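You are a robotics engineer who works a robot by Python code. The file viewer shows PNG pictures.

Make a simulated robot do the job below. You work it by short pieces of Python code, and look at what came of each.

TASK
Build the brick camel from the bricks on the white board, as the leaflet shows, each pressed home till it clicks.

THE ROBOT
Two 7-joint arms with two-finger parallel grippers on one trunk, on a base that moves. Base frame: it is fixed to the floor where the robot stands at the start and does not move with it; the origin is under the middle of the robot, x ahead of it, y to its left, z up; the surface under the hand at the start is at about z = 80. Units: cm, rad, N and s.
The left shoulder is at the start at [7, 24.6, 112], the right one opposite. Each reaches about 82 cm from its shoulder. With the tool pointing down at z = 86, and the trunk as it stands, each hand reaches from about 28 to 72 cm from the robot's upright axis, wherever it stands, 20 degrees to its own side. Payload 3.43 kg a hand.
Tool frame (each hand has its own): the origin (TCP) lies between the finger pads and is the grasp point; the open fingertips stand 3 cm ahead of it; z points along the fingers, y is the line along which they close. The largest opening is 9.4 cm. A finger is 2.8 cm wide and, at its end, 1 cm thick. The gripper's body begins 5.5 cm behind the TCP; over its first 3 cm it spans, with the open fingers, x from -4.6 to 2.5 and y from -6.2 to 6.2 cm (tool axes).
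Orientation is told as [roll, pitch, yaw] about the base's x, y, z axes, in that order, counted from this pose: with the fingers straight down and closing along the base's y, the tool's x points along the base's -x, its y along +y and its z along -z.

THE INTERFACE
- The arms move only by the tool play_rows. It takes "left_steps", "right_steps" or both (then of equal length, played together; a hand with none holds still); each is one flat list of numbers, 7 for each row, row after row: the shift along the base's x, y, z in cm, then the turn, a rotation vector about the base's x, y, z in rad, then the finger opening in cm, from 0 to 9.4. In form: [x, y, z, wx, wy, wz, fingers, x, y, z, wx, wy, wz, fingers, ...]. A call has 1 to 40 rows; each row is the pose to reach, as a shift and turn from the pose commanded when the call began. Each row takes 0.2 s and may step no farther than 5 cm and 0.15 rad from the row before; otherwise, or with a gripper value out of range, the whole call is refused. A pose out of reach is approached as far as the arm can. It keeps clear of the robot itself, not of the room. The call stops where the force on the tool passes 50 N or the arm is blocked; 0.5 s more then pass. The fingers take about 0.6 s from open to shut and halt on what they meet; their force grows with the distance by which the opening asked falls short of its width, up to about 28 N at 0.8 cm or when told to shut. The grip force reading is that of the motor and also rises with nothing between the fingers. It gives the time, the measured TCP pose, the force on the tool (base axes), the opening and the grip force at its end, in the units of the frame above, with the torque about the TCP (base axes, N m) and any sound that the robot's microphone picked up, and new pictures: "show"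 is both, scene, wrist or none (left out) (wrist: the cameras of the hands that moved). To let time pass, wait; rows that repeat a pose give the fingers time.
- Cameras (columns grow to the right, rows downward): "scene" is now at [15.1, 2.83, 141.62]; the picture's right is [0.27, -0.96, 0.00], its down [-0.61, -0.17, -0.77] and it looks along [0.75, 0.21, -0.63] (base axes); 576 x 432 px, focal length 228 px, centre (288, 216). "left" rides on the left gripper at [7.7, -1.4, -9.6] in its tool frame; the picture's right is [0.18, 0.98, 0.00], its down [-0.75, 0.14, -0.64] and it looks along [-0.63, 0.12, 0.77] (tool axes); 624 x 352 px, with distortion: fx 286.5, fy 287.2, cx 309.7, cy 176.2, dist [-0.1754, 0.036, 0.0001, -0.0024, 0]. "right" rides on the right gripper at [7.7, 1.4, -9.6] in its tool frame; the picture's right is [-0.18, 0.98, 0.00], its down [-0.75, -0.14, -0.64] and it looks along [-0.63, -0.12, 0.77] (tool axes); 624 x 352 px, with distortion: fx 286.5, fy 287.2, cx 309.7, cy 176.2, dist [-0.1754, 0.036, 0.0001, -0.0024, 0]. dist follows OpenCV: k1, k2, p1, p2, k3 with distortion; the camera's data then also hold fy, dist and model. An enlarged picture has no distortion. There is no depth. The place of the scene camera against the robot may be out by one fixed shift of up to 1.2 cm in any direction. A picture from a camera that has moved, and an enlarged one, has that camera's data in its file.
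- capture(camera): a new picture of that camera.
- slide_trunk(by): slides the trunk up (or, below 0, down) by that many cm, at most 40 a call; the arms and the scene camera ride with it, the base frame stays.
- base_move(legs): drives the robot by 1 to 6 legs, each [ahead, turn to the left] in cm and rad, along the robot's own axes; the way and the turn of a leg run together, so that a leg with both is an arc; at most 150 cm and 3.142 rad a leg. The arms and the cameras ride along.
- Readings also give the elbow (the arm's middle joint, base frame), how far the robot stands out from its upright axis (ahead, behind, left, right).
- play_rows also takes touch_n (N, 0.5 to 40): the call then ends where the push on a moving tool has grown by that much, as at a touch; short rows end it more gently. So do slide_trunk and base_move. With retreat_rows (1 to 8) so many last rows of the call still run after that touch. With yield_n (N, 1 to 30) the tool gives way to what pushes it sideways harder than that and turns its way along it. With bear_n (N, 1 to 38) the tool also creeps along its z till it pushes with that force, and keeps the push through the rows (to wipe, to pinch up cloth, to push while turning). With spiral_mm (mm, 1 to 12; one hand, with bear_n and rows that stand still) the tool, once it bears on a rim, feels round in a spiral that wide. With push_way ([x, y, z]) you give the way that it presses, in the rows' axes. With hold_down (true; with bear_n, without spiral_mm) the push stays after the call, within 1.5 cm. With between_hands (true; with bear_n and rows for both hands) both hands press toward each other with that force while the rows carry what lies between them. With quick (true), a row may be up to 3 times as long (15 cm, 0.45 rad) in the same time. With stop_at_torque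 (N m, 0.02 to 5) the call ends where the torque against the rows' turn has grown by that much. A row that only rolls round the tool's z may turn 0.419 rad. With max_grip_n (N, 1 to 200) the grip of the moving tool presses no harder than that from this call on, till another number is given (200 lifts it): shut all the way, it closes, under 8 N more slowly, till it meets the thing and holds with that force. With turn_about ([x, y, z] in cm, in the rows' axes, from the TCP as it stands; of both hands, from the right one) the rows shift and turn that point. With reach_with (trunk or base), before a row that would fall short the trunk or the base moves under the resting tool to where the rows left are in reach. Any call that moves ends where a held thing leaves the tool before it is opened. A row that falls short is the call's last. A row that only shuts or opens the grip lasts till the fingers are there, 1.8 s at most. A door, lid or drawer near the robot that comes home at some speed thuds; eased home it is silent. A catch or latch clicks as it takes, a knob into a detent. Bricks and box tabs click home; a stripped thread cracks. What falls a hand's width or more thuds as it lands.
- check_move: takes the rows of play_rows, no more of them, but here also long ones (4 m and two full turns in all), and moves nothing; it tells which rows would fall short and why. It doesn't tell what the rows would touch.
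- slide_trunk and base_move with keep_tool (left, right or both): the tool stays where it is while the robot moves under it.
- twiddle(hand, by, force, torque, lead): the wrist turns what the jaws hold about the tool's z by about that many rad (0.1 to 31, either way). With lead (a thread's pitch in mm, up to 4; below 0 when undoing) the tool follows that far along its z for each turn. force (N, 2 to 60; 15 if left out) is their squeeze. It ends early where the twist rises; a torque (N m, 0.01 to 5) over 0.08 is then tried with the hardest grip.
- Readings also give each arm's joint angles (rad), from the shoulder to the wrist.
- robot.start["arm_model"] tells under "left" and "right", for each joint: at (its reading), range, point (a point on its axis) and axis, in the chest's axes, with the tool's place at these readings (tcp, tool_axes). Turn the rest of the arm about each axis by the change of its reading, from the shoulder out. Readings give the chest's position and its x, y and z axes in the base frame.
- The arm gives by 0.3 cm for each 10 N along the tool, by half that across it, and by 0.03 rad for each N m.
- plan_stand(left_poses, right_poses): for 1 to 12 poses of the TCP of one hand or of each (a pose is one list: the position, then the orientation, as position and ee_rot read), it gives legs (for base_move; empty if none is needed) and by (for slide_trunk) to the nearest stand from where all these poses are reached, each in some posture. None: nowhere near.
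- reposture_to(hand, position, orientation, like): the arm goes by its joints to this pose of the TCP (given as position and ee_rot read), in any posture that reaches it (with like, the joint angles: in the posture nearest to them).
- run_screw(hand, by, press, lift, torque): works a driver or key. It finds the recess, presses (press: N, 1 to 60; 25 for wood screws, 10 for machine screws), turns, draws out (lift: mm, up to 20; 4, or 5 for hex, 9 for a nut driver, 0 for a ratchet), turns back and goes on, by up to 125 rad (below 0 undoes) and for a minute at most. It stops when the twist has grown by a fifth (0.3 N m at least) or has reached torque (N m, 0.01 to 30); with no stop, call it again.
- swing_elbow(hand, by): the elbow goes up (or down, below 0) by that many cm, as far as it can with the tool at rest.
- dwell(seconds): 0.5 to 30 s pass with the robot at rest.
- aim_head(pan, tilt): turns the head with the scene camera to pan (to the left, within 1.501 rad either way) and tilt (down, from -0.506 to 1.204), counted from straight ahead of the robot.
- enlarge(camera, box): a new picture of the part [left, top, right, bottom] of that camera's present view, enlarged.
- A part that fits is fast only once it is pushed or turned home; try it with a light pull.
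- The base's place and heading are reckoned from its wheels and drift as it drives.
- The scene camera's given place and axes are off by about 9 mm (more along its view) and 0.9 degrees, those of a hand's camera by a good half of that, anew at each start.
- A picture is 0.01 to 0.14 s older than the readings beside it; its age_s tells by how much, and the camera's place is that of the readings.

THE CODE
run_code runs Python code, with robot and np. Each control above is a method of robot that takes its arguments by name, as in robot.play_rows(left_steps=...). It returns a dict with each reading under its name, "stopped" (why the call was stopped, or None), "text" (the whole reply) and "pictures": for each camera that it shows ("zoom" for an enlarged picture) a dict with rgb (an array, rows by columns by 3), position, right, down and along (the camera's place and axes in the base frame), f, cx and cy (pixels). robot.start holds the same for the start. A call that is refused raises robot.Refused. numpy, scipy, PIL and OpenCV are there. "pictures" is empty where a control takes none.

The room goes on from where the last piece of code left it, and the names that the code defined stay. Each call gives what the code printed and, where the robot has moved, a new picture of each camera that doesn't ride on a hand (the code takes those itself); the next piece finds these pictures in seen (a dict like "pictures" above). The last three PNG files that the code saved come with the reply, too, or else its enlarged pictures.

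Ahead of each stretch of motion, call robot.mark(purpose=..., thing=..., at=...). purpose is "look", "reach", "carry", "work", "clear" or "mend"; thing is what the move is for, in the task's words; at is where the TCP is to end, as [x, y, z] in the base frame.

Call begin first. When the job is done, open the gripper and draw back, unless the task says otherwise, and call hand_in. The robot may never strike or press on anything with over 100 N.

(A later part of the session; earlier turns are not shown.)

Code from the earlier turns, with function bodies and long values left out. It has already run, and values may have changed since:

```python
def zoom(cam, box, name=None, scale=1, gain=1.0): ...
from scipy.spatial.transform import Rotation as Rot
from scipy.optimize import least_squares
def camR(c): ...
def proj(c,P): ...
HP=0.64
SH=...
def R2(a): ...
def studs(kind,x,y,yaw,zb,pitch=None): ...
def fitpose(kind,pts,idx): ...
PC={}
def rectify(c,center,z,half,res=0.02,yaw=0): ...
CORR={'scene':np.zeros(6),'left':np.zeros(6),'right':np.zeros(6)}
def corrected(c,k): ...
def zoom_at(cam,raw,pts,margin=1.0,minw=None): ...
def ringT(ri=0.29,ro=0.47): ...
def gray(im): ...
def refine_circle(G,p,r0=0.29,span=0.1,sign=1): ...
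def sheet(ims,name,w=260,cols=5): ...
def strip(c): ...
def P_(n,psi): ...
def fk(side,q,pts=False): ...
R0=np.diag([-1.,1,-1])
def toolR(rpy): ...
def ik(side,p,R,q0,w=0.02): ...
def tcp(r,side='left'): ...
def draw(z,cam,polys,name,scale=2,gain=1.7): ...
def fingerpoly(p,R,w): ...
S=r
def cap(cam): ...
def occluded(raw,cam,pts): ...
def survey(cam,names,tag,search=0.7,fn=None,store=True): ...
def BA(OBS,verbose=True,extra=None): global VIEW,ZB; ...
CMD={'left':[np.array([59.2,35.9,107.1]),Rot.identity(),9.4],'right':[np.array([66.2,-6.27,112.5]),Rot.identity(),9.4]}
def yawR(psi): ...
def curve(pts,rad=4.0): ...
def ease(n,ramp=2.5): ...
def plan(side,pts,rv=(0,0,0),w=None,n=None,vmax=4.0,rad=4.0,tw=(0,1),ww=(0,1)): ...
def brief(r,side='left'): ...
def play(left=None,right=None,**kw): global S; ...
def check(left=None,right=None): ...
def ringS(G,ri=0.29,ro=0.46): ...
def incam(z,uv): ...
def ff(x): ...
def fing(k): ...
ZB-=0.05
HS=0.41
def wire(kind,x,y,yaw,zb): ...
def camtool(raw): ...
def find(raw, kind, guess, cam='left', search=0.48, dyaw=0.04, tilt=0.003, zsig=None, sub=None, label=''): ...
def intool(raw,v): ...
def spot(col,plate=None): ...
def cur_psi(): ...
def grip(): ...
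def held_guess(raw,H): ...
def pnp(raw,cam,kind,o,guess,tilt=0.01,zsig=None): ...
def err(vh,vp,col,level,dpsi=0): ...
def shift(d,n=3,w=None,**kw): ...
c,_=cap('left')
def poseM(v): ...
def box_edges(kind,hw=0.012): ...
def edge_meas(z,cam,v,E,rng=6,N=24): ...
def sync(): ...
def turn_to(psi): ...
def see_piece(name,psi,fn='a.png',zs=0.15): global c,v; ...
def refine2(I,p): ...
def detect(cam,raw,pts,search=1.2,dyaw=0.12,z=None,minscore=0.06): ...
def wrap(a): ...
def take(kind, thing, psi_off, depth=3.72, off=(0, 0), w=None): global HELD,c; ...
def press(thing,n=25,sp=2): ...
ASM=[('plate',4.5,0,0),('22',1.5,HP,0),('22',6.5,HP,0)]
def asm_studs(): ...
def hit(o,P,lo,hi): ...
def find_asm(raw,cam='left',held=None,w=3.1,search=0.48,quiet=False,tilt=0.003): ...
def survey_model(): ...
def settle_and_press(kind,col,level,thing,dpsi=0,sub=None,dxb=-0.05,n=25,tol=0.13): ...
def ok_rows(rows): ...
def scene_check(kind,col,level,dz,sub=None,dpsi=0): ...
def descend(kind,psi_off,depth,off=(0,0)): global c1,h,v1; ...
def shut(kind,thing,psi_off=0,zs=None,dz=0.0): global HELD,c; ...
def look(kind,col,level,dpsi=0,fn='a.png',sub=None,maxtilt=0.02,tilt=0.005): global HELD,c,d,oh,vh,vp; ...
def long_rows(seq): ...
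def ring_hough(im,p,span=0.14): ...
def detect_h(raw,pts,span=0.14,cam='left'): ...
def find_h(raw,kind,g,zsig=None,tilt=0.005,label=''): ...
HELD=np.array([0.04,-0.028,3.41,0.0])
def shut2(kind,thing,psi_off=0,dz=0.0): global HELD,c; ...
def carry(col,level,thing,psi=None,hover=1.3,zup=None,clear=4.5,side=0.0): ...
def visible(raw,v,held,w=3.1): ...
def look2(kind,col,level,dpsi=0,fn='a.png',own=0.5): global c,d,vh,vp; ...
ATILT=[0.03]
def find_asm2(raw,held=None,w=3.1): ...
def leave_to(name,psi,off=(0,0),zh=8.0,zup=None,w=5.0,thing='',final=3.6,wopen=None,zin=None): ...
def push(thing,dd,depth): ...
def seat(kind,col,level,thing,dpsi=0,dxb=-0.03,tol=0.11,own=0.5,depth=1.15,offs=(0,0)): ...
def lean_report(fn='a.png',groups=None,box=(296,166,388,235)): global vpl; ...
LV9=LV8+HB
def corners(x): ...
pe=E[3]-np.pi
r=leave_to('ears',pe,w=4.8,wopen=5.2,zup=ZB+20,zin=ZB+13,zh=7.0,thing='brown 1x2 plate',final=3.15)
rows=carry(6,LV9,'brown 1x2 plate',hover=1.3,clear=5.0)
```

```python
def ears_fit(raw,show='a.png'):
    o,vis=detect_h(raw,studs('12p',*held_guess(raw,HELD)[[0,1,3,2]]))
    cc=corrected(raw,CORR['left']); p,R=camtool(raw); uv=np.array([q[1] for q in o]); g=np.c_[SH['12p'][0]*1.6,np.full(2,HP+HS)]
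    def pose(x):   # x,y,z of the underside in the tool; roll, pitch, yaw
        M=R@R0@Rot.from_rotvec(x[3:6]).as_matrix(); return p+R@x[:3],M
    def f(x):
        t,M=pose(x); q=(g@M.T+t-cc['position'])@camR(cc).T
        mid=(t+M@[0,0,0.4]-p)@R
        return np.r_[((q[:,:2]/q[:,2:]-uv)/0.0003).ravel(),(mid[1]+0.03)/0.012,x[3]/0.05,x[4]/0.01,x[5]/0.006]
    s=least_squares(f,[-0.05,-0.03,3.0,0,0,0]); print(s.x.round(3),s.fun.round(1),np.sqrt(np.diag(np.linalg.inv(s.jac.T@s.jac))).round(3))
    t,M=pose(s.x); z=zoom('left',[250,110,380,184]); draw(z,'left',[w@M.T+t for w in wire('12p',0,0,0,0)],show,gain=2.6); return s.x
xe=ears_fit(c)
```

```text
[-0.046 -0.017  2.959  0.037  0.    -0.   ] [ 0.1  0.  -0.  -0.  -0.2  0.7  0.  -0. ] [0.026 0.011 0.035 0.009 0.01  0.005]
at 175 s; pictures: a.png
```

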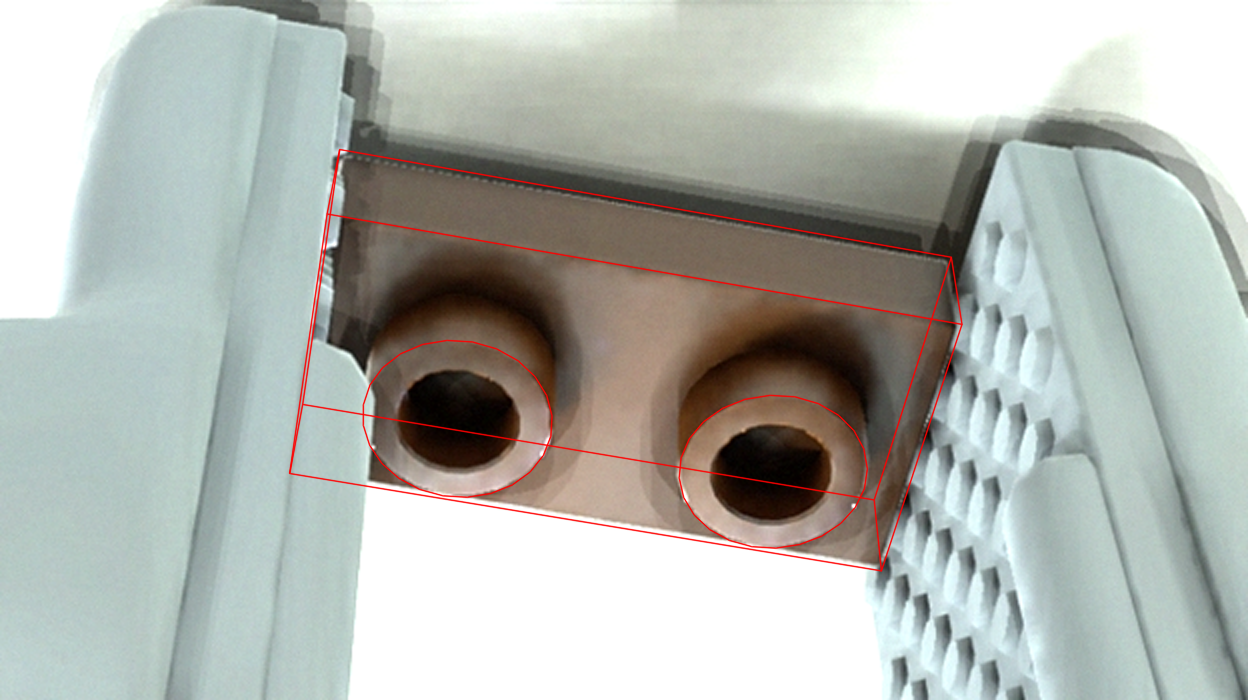

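```python
HELD=np.array([xe[0],xe[1],xe[2],0.0])
rows=carry(6,LV9,'brown 1x2 plate',hover=1.3,clear=5.0); ok_rows(rows)
r=play(rows); print(r['left_joint angles'],r['left_elbow'])
look2('12p',6,LV9,own=0)
xe2=ears_fit(c,'c.png')
```

```text
t 179.1 stop None | pos [57.29, -5.35, 97.92] rot [0.003, 0.003, -1.421] F [-0.2, 0.2, 0.1] M [0.01, -0.01, -0.01] w 3.11 gf 27.8
  > left joints allow a turn about the tool's z of: [4.189, -3.142]
[1.981, 0.148, 1.288, 1.585, -0.674, -1.635, 0.405] [47.07, 26.07, 122.23]
tool by cam [57.28 -5.47 97.91] cmd [57.47 -5.19 98.23]
held quality [np.float64(1.71), np.float64(1.8)] [57.237 -5.495 94.985 -1.447  0.    -0.   ] rms 0.27 in tool [-0.028 -0.06   2.921 -0.028]
was [-0.046 -0.017  2.959  0.   ]
model 11 / 11 studs [57.04  -2.882 81.778 -1.421  0.002 -0.001] rms 1.06 {0: (5, 0.7), 11: (2, 0.8), 5: (2, 2.7), 7: (2, 1.1)}
to seat: now [ 0.155  0.217 -1.051  0.026] by grip [ 0.11   0.229 -1.012 -0.002]
[-0.051 -0.016  2.958  0.036  0.    -0.001] [ 0.   0.1  0.  -0.1 -0.   0.7  0.  -0.1] [0.026 0.011 0.035 0.009 0.01  0.005]
at 179 s; pictures: scene, a.png, b.png, c.png
```

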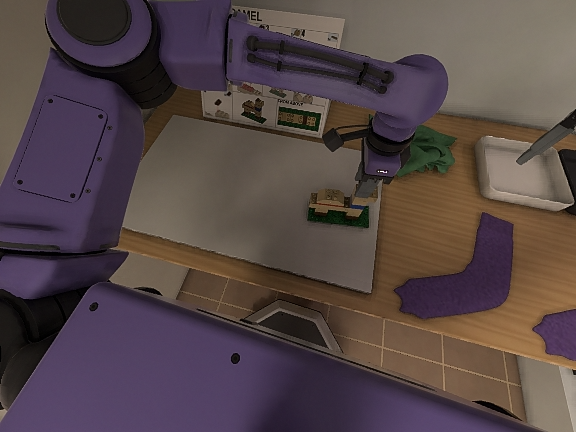

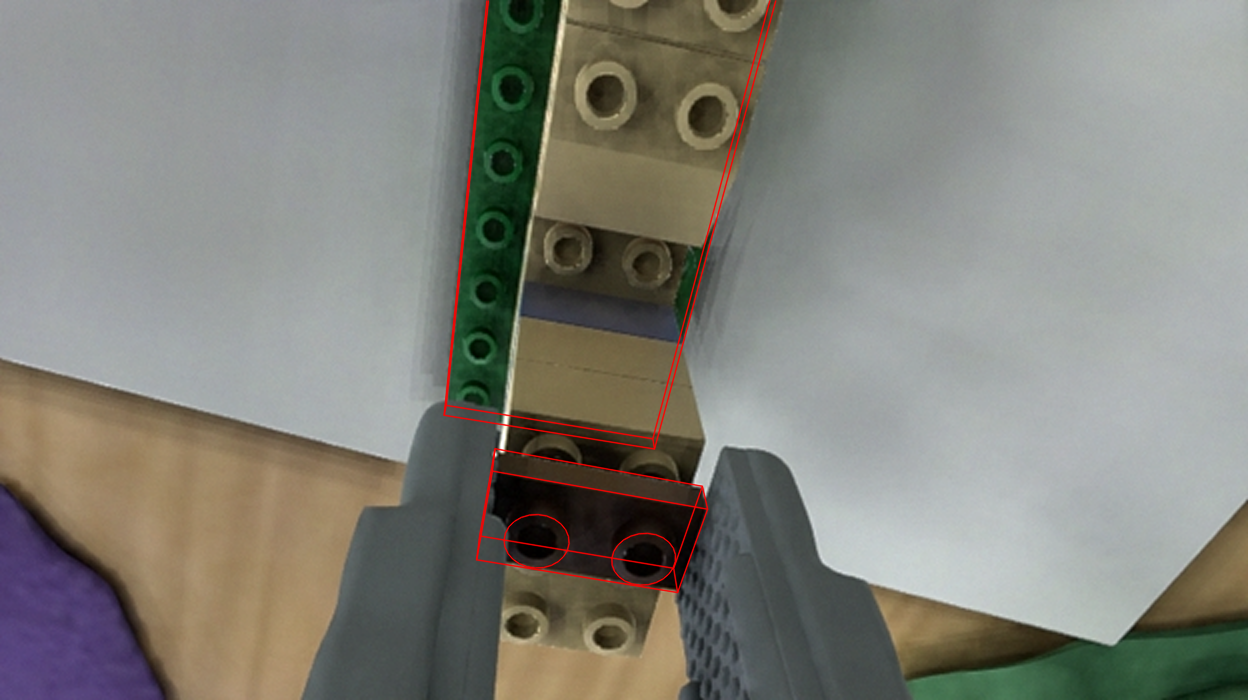

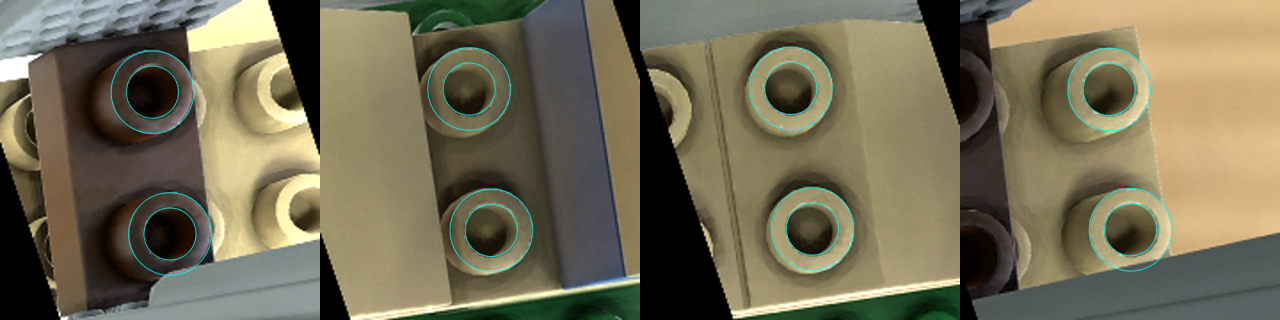

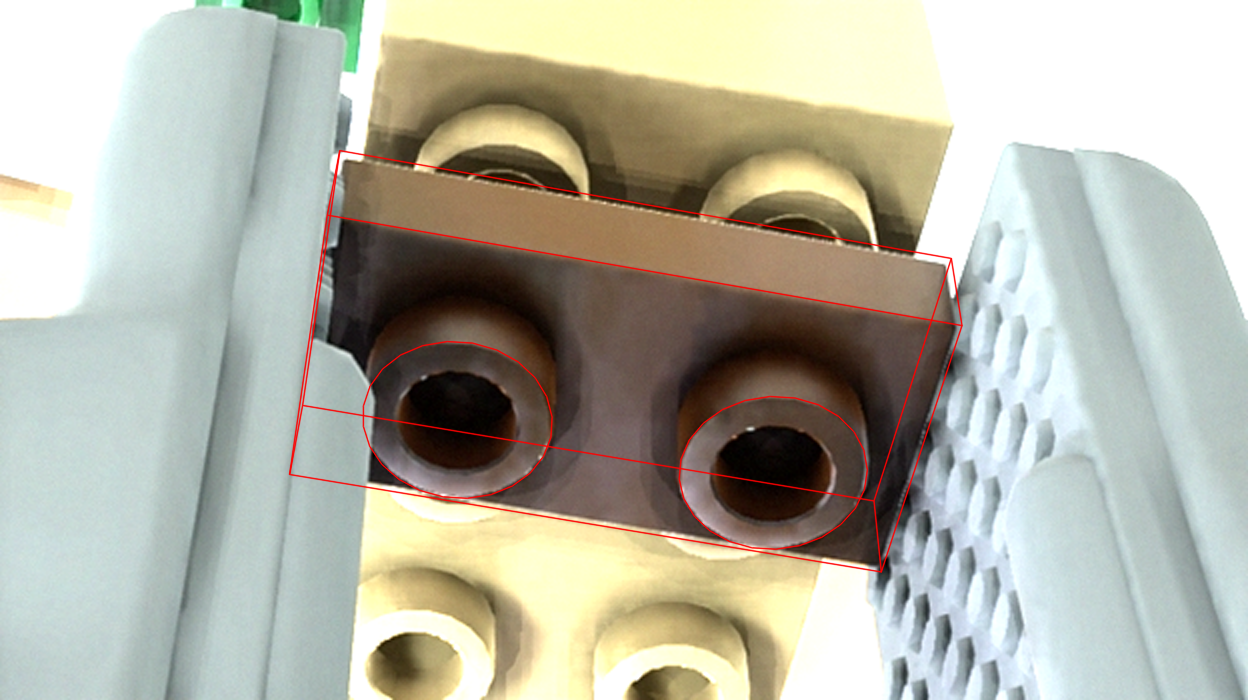

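```python
shift(np.array([0.05,0.21,-1.012+HS+0.22,0]),n=2)
look2('12p',6,LV9,own=0)
```

```text
t 179.9 stop None | pos [57.56, -5.09, 97.65] rot [0.003, 0.001, -1.421] F [0.4, -0.6, -0.2] M [0.0, -0.02, -0.02] w 3.11 gf 28.0
  > left joints allow a turn about the tool's z of: [4.189, -3.316]
tool by cam [57.42 -5.16 97.66] cmd [57.52 -4.98 97.85]
held quality [np.float64(1.71), np.float64(1.8)] [57.373 -5.19  94.735 -1.449  0.    -0.   ] rms 0.26 in tool [-0.025 -0.061  2.922 -0.029]
was [-0.046 -0.017  2.959  0.   ]
model 11 / 11 studs [57.1   -2.893 81.787 -1.42   0.001 -0.001] rms 0.91 {0: (5, 0.5), 11: (2, 0.7), 5: (2, 2.2), 7: (2, 1.4)}
to seat: now [ 0.078 -0.094 -0.791  0.028] by grip [ 0.031 -0.081 -0.754 -0.001]
at 180 s; pictures: scene, a.png, b.png
```

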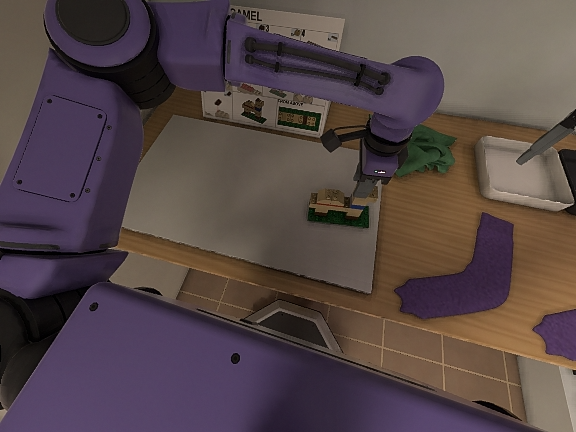

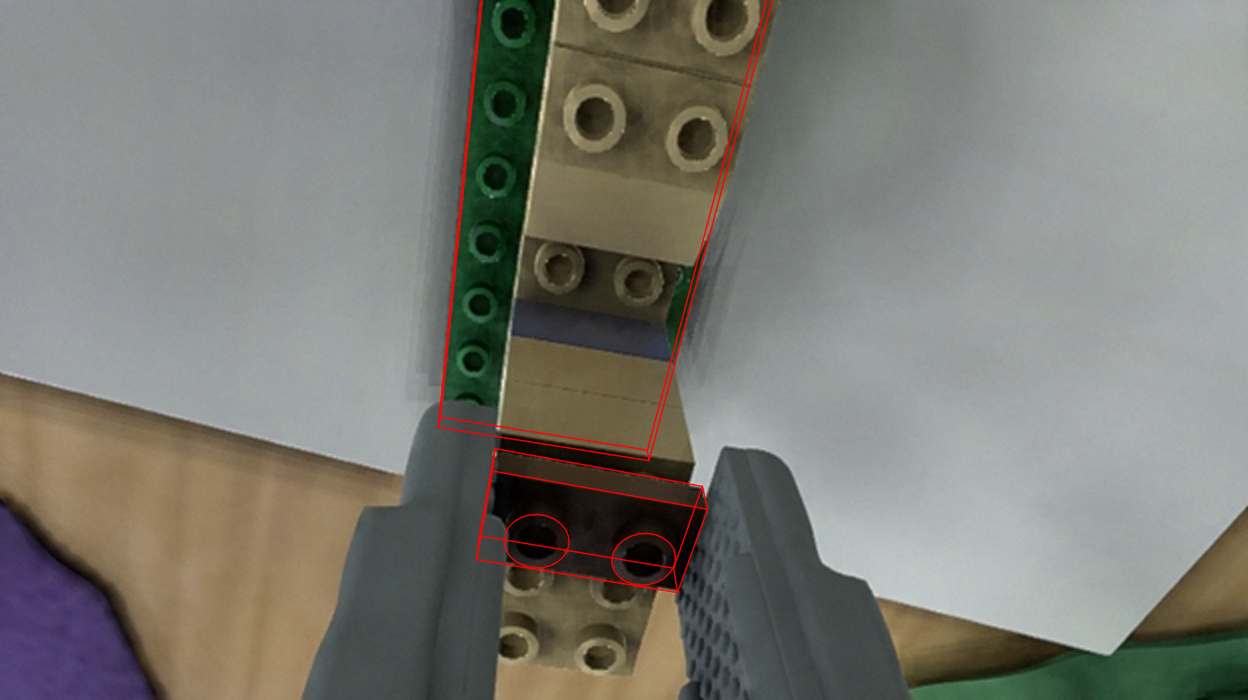

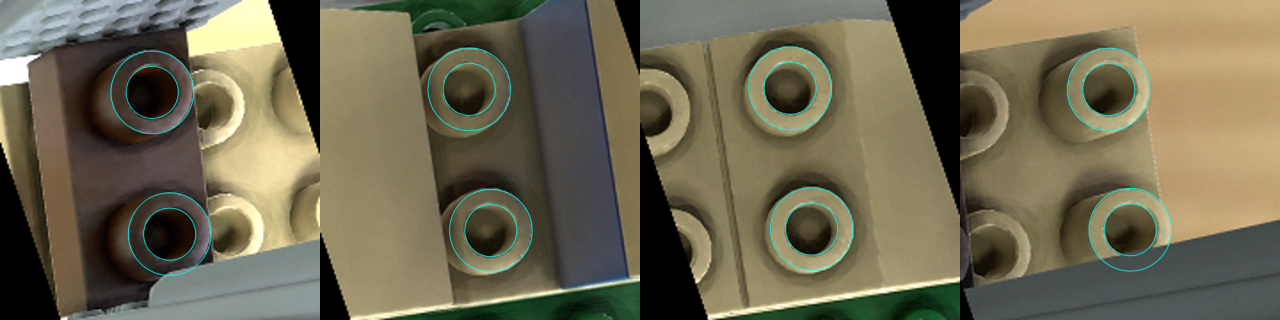

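```python
r=push('brown 1x2 plate',[0.02,-0.075,-0.755,0],0.8)
look2('12p',6,LV9,own=0)
xe2=ears_fit(c,'c.png')
```

```text
t 181.3 stop None | pos [57.66, -5.13, 96.87] rot [0.003, -0.004, -1.42] F [1.3, -1.8, 13.0] M [-0.05, 0.07, 0.01] w 3.12 gf 27.9
  > left joints allow a turn about the tool's z of: [4.189, -3.142]
  > heard: click
tool by cam [57.42 -5.24 96.92] cmd [57.54 -5.06 96.29]
held quality [np.float64(1.78), np.float64(1.84)] [57.409 -5.3   94.014 -1.425  0.    -0.   ] rms 0.34 in tool [-0.051 -0.027  2.904 -0.004]
was [-0.046 -0.017  2.959  0.   ]
model 10 / 11 studs [57.102 -2.921 81.843 -1.423  0.001 -0.002] rms 0.99 {0: (5, 0.9), 11: (2, 1.8), 5: (2, 2.7), 7: (2, 1.6)}
to seat: now [ 0.026 -0.013 -0.014  0.002] by grip [ 0.017 -0.018  0.042 -0.002]
[-0.041 -0.026  2.887  0.001 -0.    -0.001] [-0.2  0.1  0.1 -0.1  0.3  0.  -0.  -0.2] [0.026 0.011 0.035 0.009 0.01  0.005]
at 181 s; pictures: scene, a.png, b.png, c.png
```

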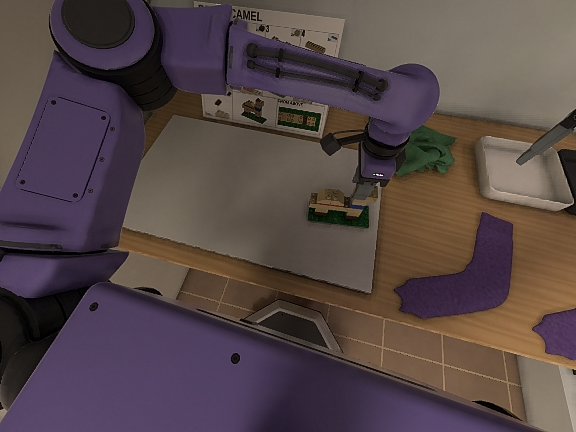

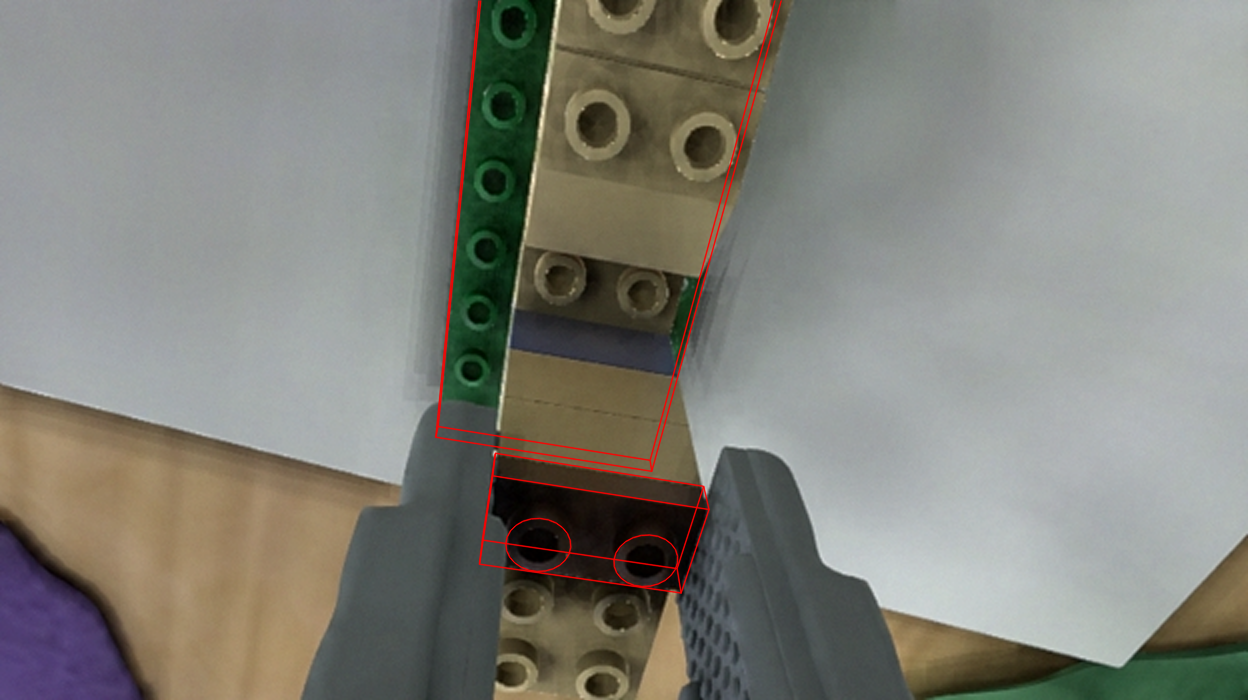

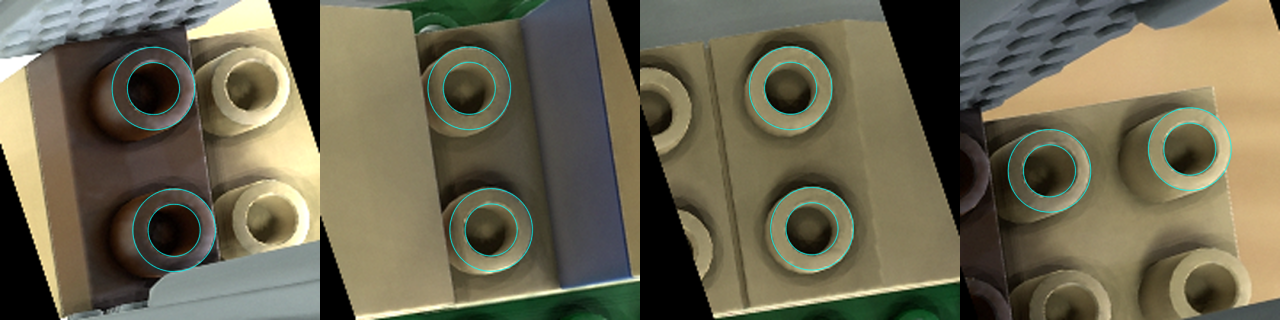

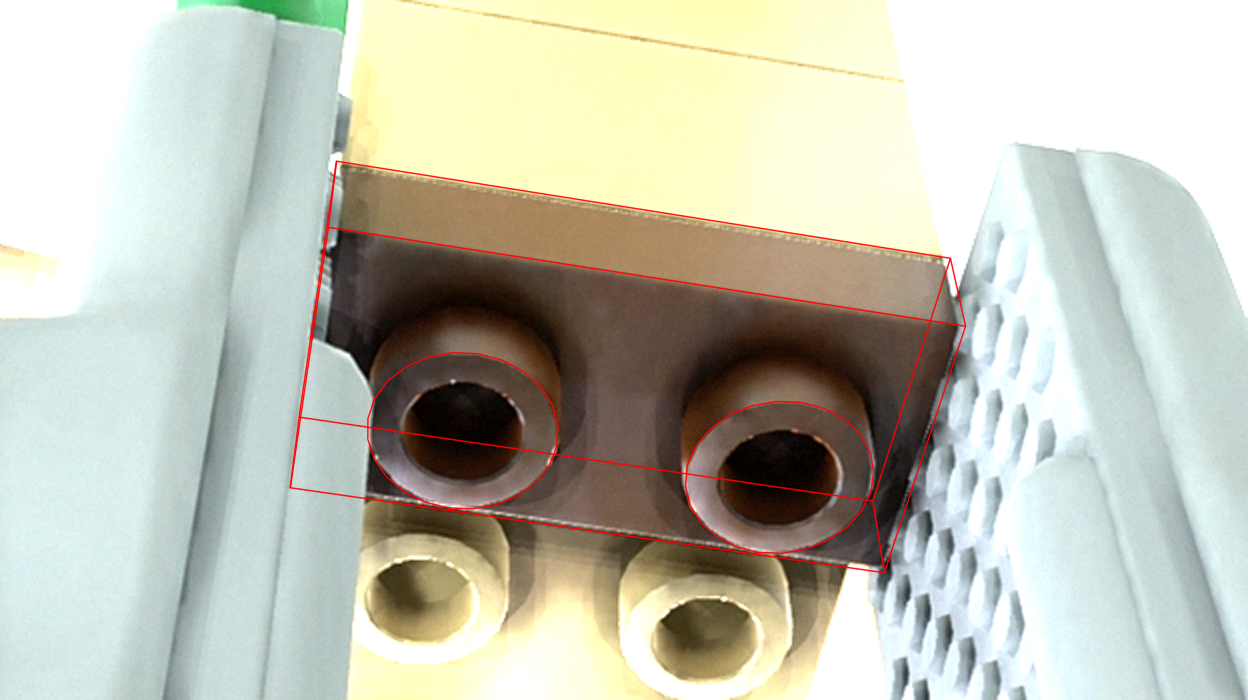

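```python
ASM.append(('12p',6,LV9,0))
p0=CMD['left'][0].copy(); keep=list(CMD['left']); CMD['left']=[p0,keep[1],5.2]
rows=plan('left',[[p0[0],p0[1],104.5],[56,20,106]],(0,0,0),9.4,ww=(0.15,0.7),rad=3.5); CMD['left']=keep; ok_rows(rows)
robot.mark(purpose="clear",thing="brick camel",at=[56.0,20.0,106.0])
play(np.array([[0,0,0,0,0,0,5.2]])); assert S['left_gripper_width']>3.9
r=play(rows)
lean_report('a.png',box=(296,160,396,235))
c,_=cap('left'); uv=proj(corrected(c,CORR['left']),[[57,-3,88]])[0]; print(uv)
zoom('left',[max(uv[0]-110,0),max(uv[1]-70,0),max(uv[0]-110,0)+220,max(uv[1]-70,0)+124],'b.png',2,1.7);
```

```text
t 182.8 stop None | pos [57.64, -5.03, 96.82] rot [0.002, -0.002, -1.42] F [0.3, 0.1, 0.6] M [0.01, 0.0, 0.02] w 5.21 gf 0.0
  > left joints allow a turn about the tool's z of: [4.189, -3.316]
t 185.5 stop None | pos [56.15, 19.9, 105.91] rot [-0.003, 0.0, -1.417] F [-0.2, -0.3, 0.1] M [0.06, -0.03, 0.02] w 9.23 gf 0.0
  > left joints allow a turn about the tool's z of: [3.84, -3.665]
plate only 17 studs [57.009 -2.982 81.76  -1.418  0.001 -0.004] rms 0.24
5 ('82', 3.5) [(0, [-0.01, -0.0]), (1, [-0.01, -0.01]), (2, [-0.01, -0.01]), (3, [-0.02, -0.01])]
7 ('slope', 3.5) [(0, [-0.01, -0.02]), (1, [-0.01, -0.02])]
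8 ('slope', 1.5) [(0, [-0.01, -0.01]), (1, [-0.01, -0.01])]
11 ('32', 7) [(0, [-0.05, -0.02]), (1, [-0.05, -0.02]), (2, [-0.05, -0.02]), (3, [-0.04, -0.02])]
12 ('12p', 6) [(0, [-0.06, -0.02]), (1, [-0.05, -0.02])]
[263.28667408 218.13638144]
at 186 s; pictures: scene, a.png, b.png
```

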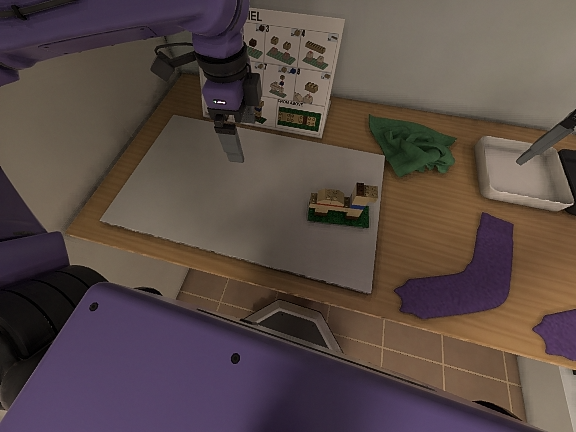

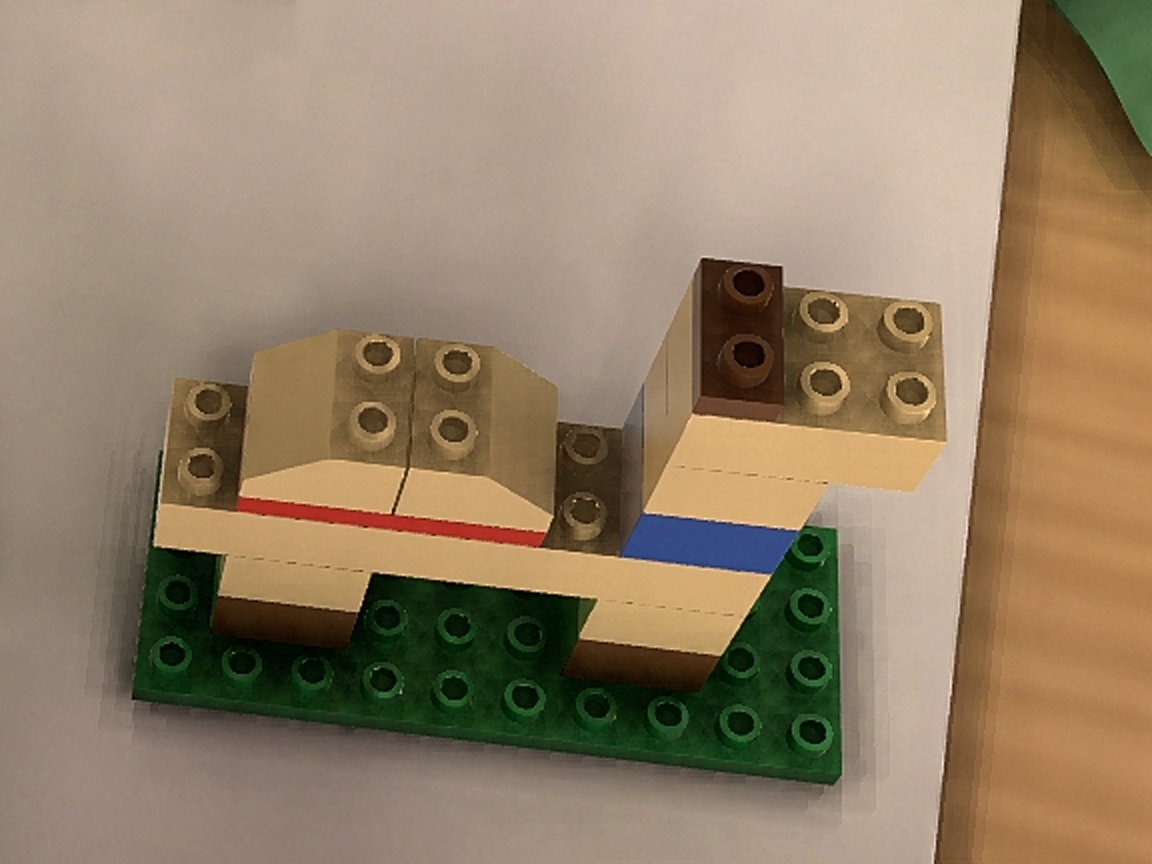

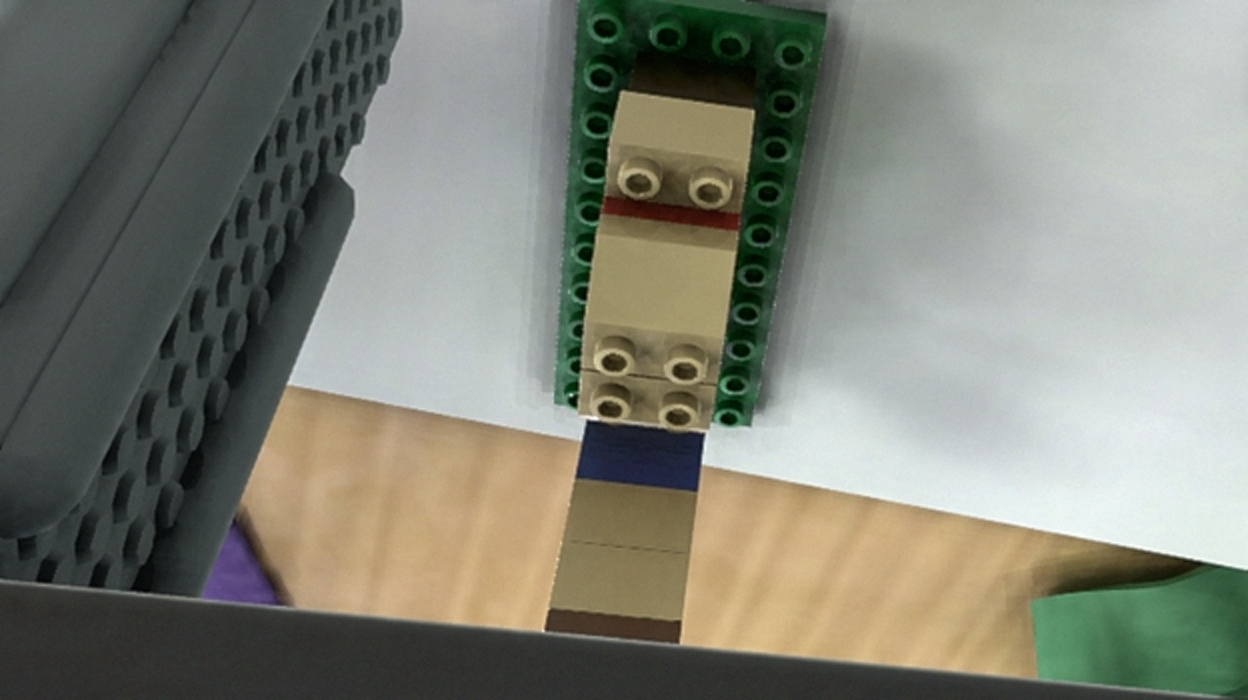

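```python
r=robot.dwell(seconds=6); brief(r)
lean_report('a.png',box=(296,160,396,235))
c,_=cap('left'); ATILT[0]=0.03; vfin,V=find_asm2(c,held=None,w=9.3)
zoom('scene',[90,0,470,285],'b.png',2,1.6);
```

```text
t 191.5 stop None | pos [56.12, 19.94, 105.91] rot [-0.003, 0.0, -1.415] F [-0.4, 1.2, 0.5] M [-0.01, -0.02, 0.03] w 9.23 gf 0.1
plate only 16 studs [57.    -2.973 81.771 -1.418  0.001 -0.004] rms 0.33
5 ('82', 3.5) [(0, [-0.01, -0.0]), (1, [-0.01, -0.01]), (3, [-0.02, -0.02])]
7 ('slope', 3.5) [(0, [-0.01, -0.02]), (1, [-0.01, -0.03])]
8 ('slope', 1.5) [(0, [-0.02, -0.01]), (1, [-0.01, -0.01])]
11 ('32', 7) [(0, [-0.06, -0.02]), (1, [-0.06, -0.02]), (2, [-0.05, -0.01]), (3, [-0.05, -0.02])]
12 ('12p', 6) [(0, [-0.06, -0.02]), (1, [-0.06, -0.02])]
model 20 / 20 studs [57.112 -2.858 81.958 -1.418  0.001 -0.001] rms 0.64 {0: (14, 0.9), 8: (2, 0.3), 5: (2, 1.1), 7: (2, 0.6)}
at 192 s; pictures: scene, a.png, b.png
```

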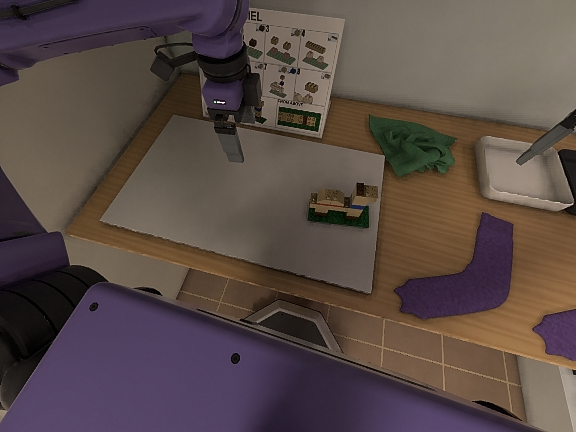

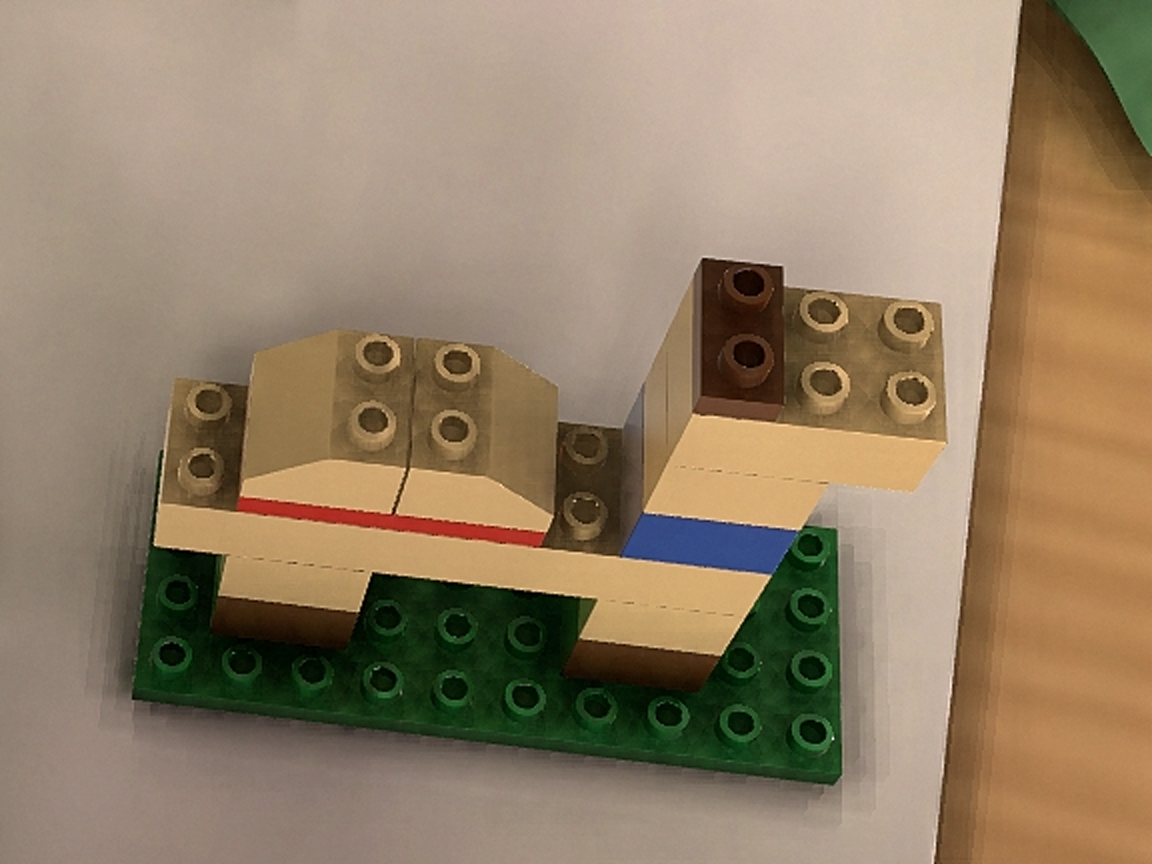

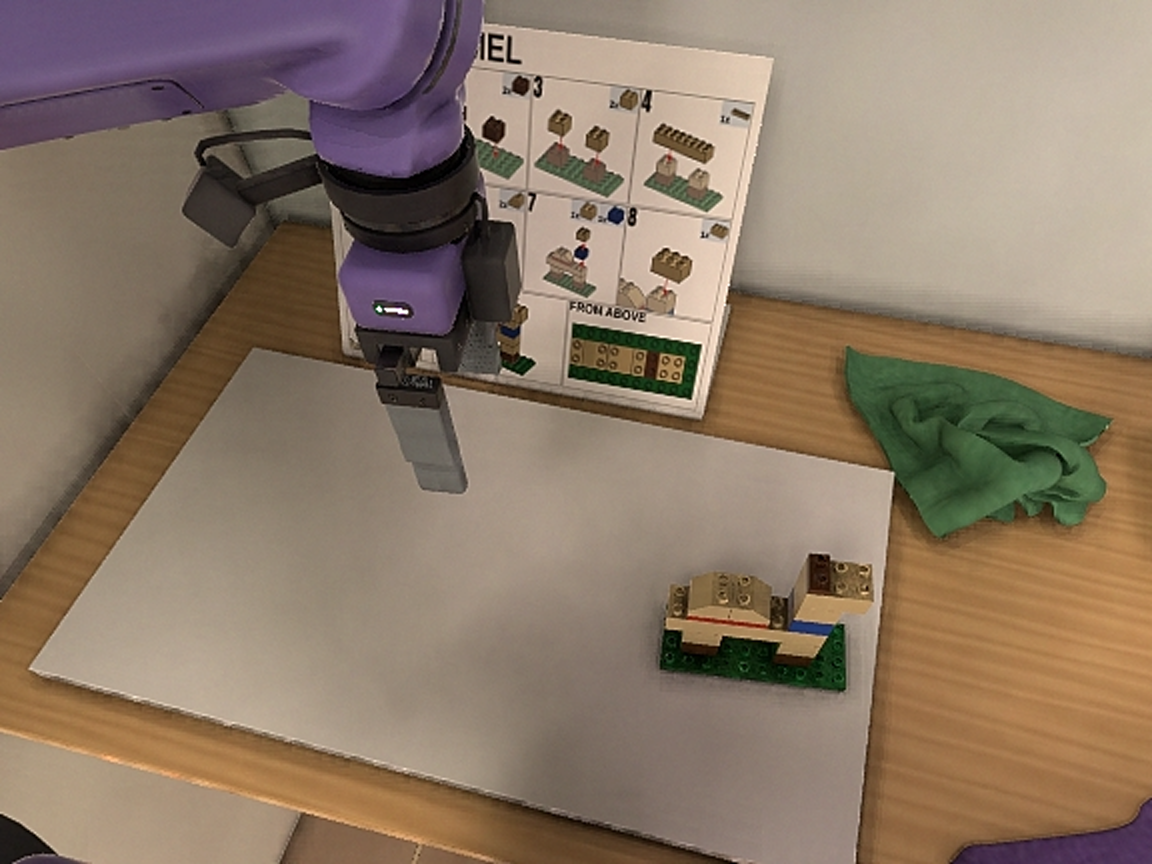

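Request:
hand_in()

```text
Handed in.
```

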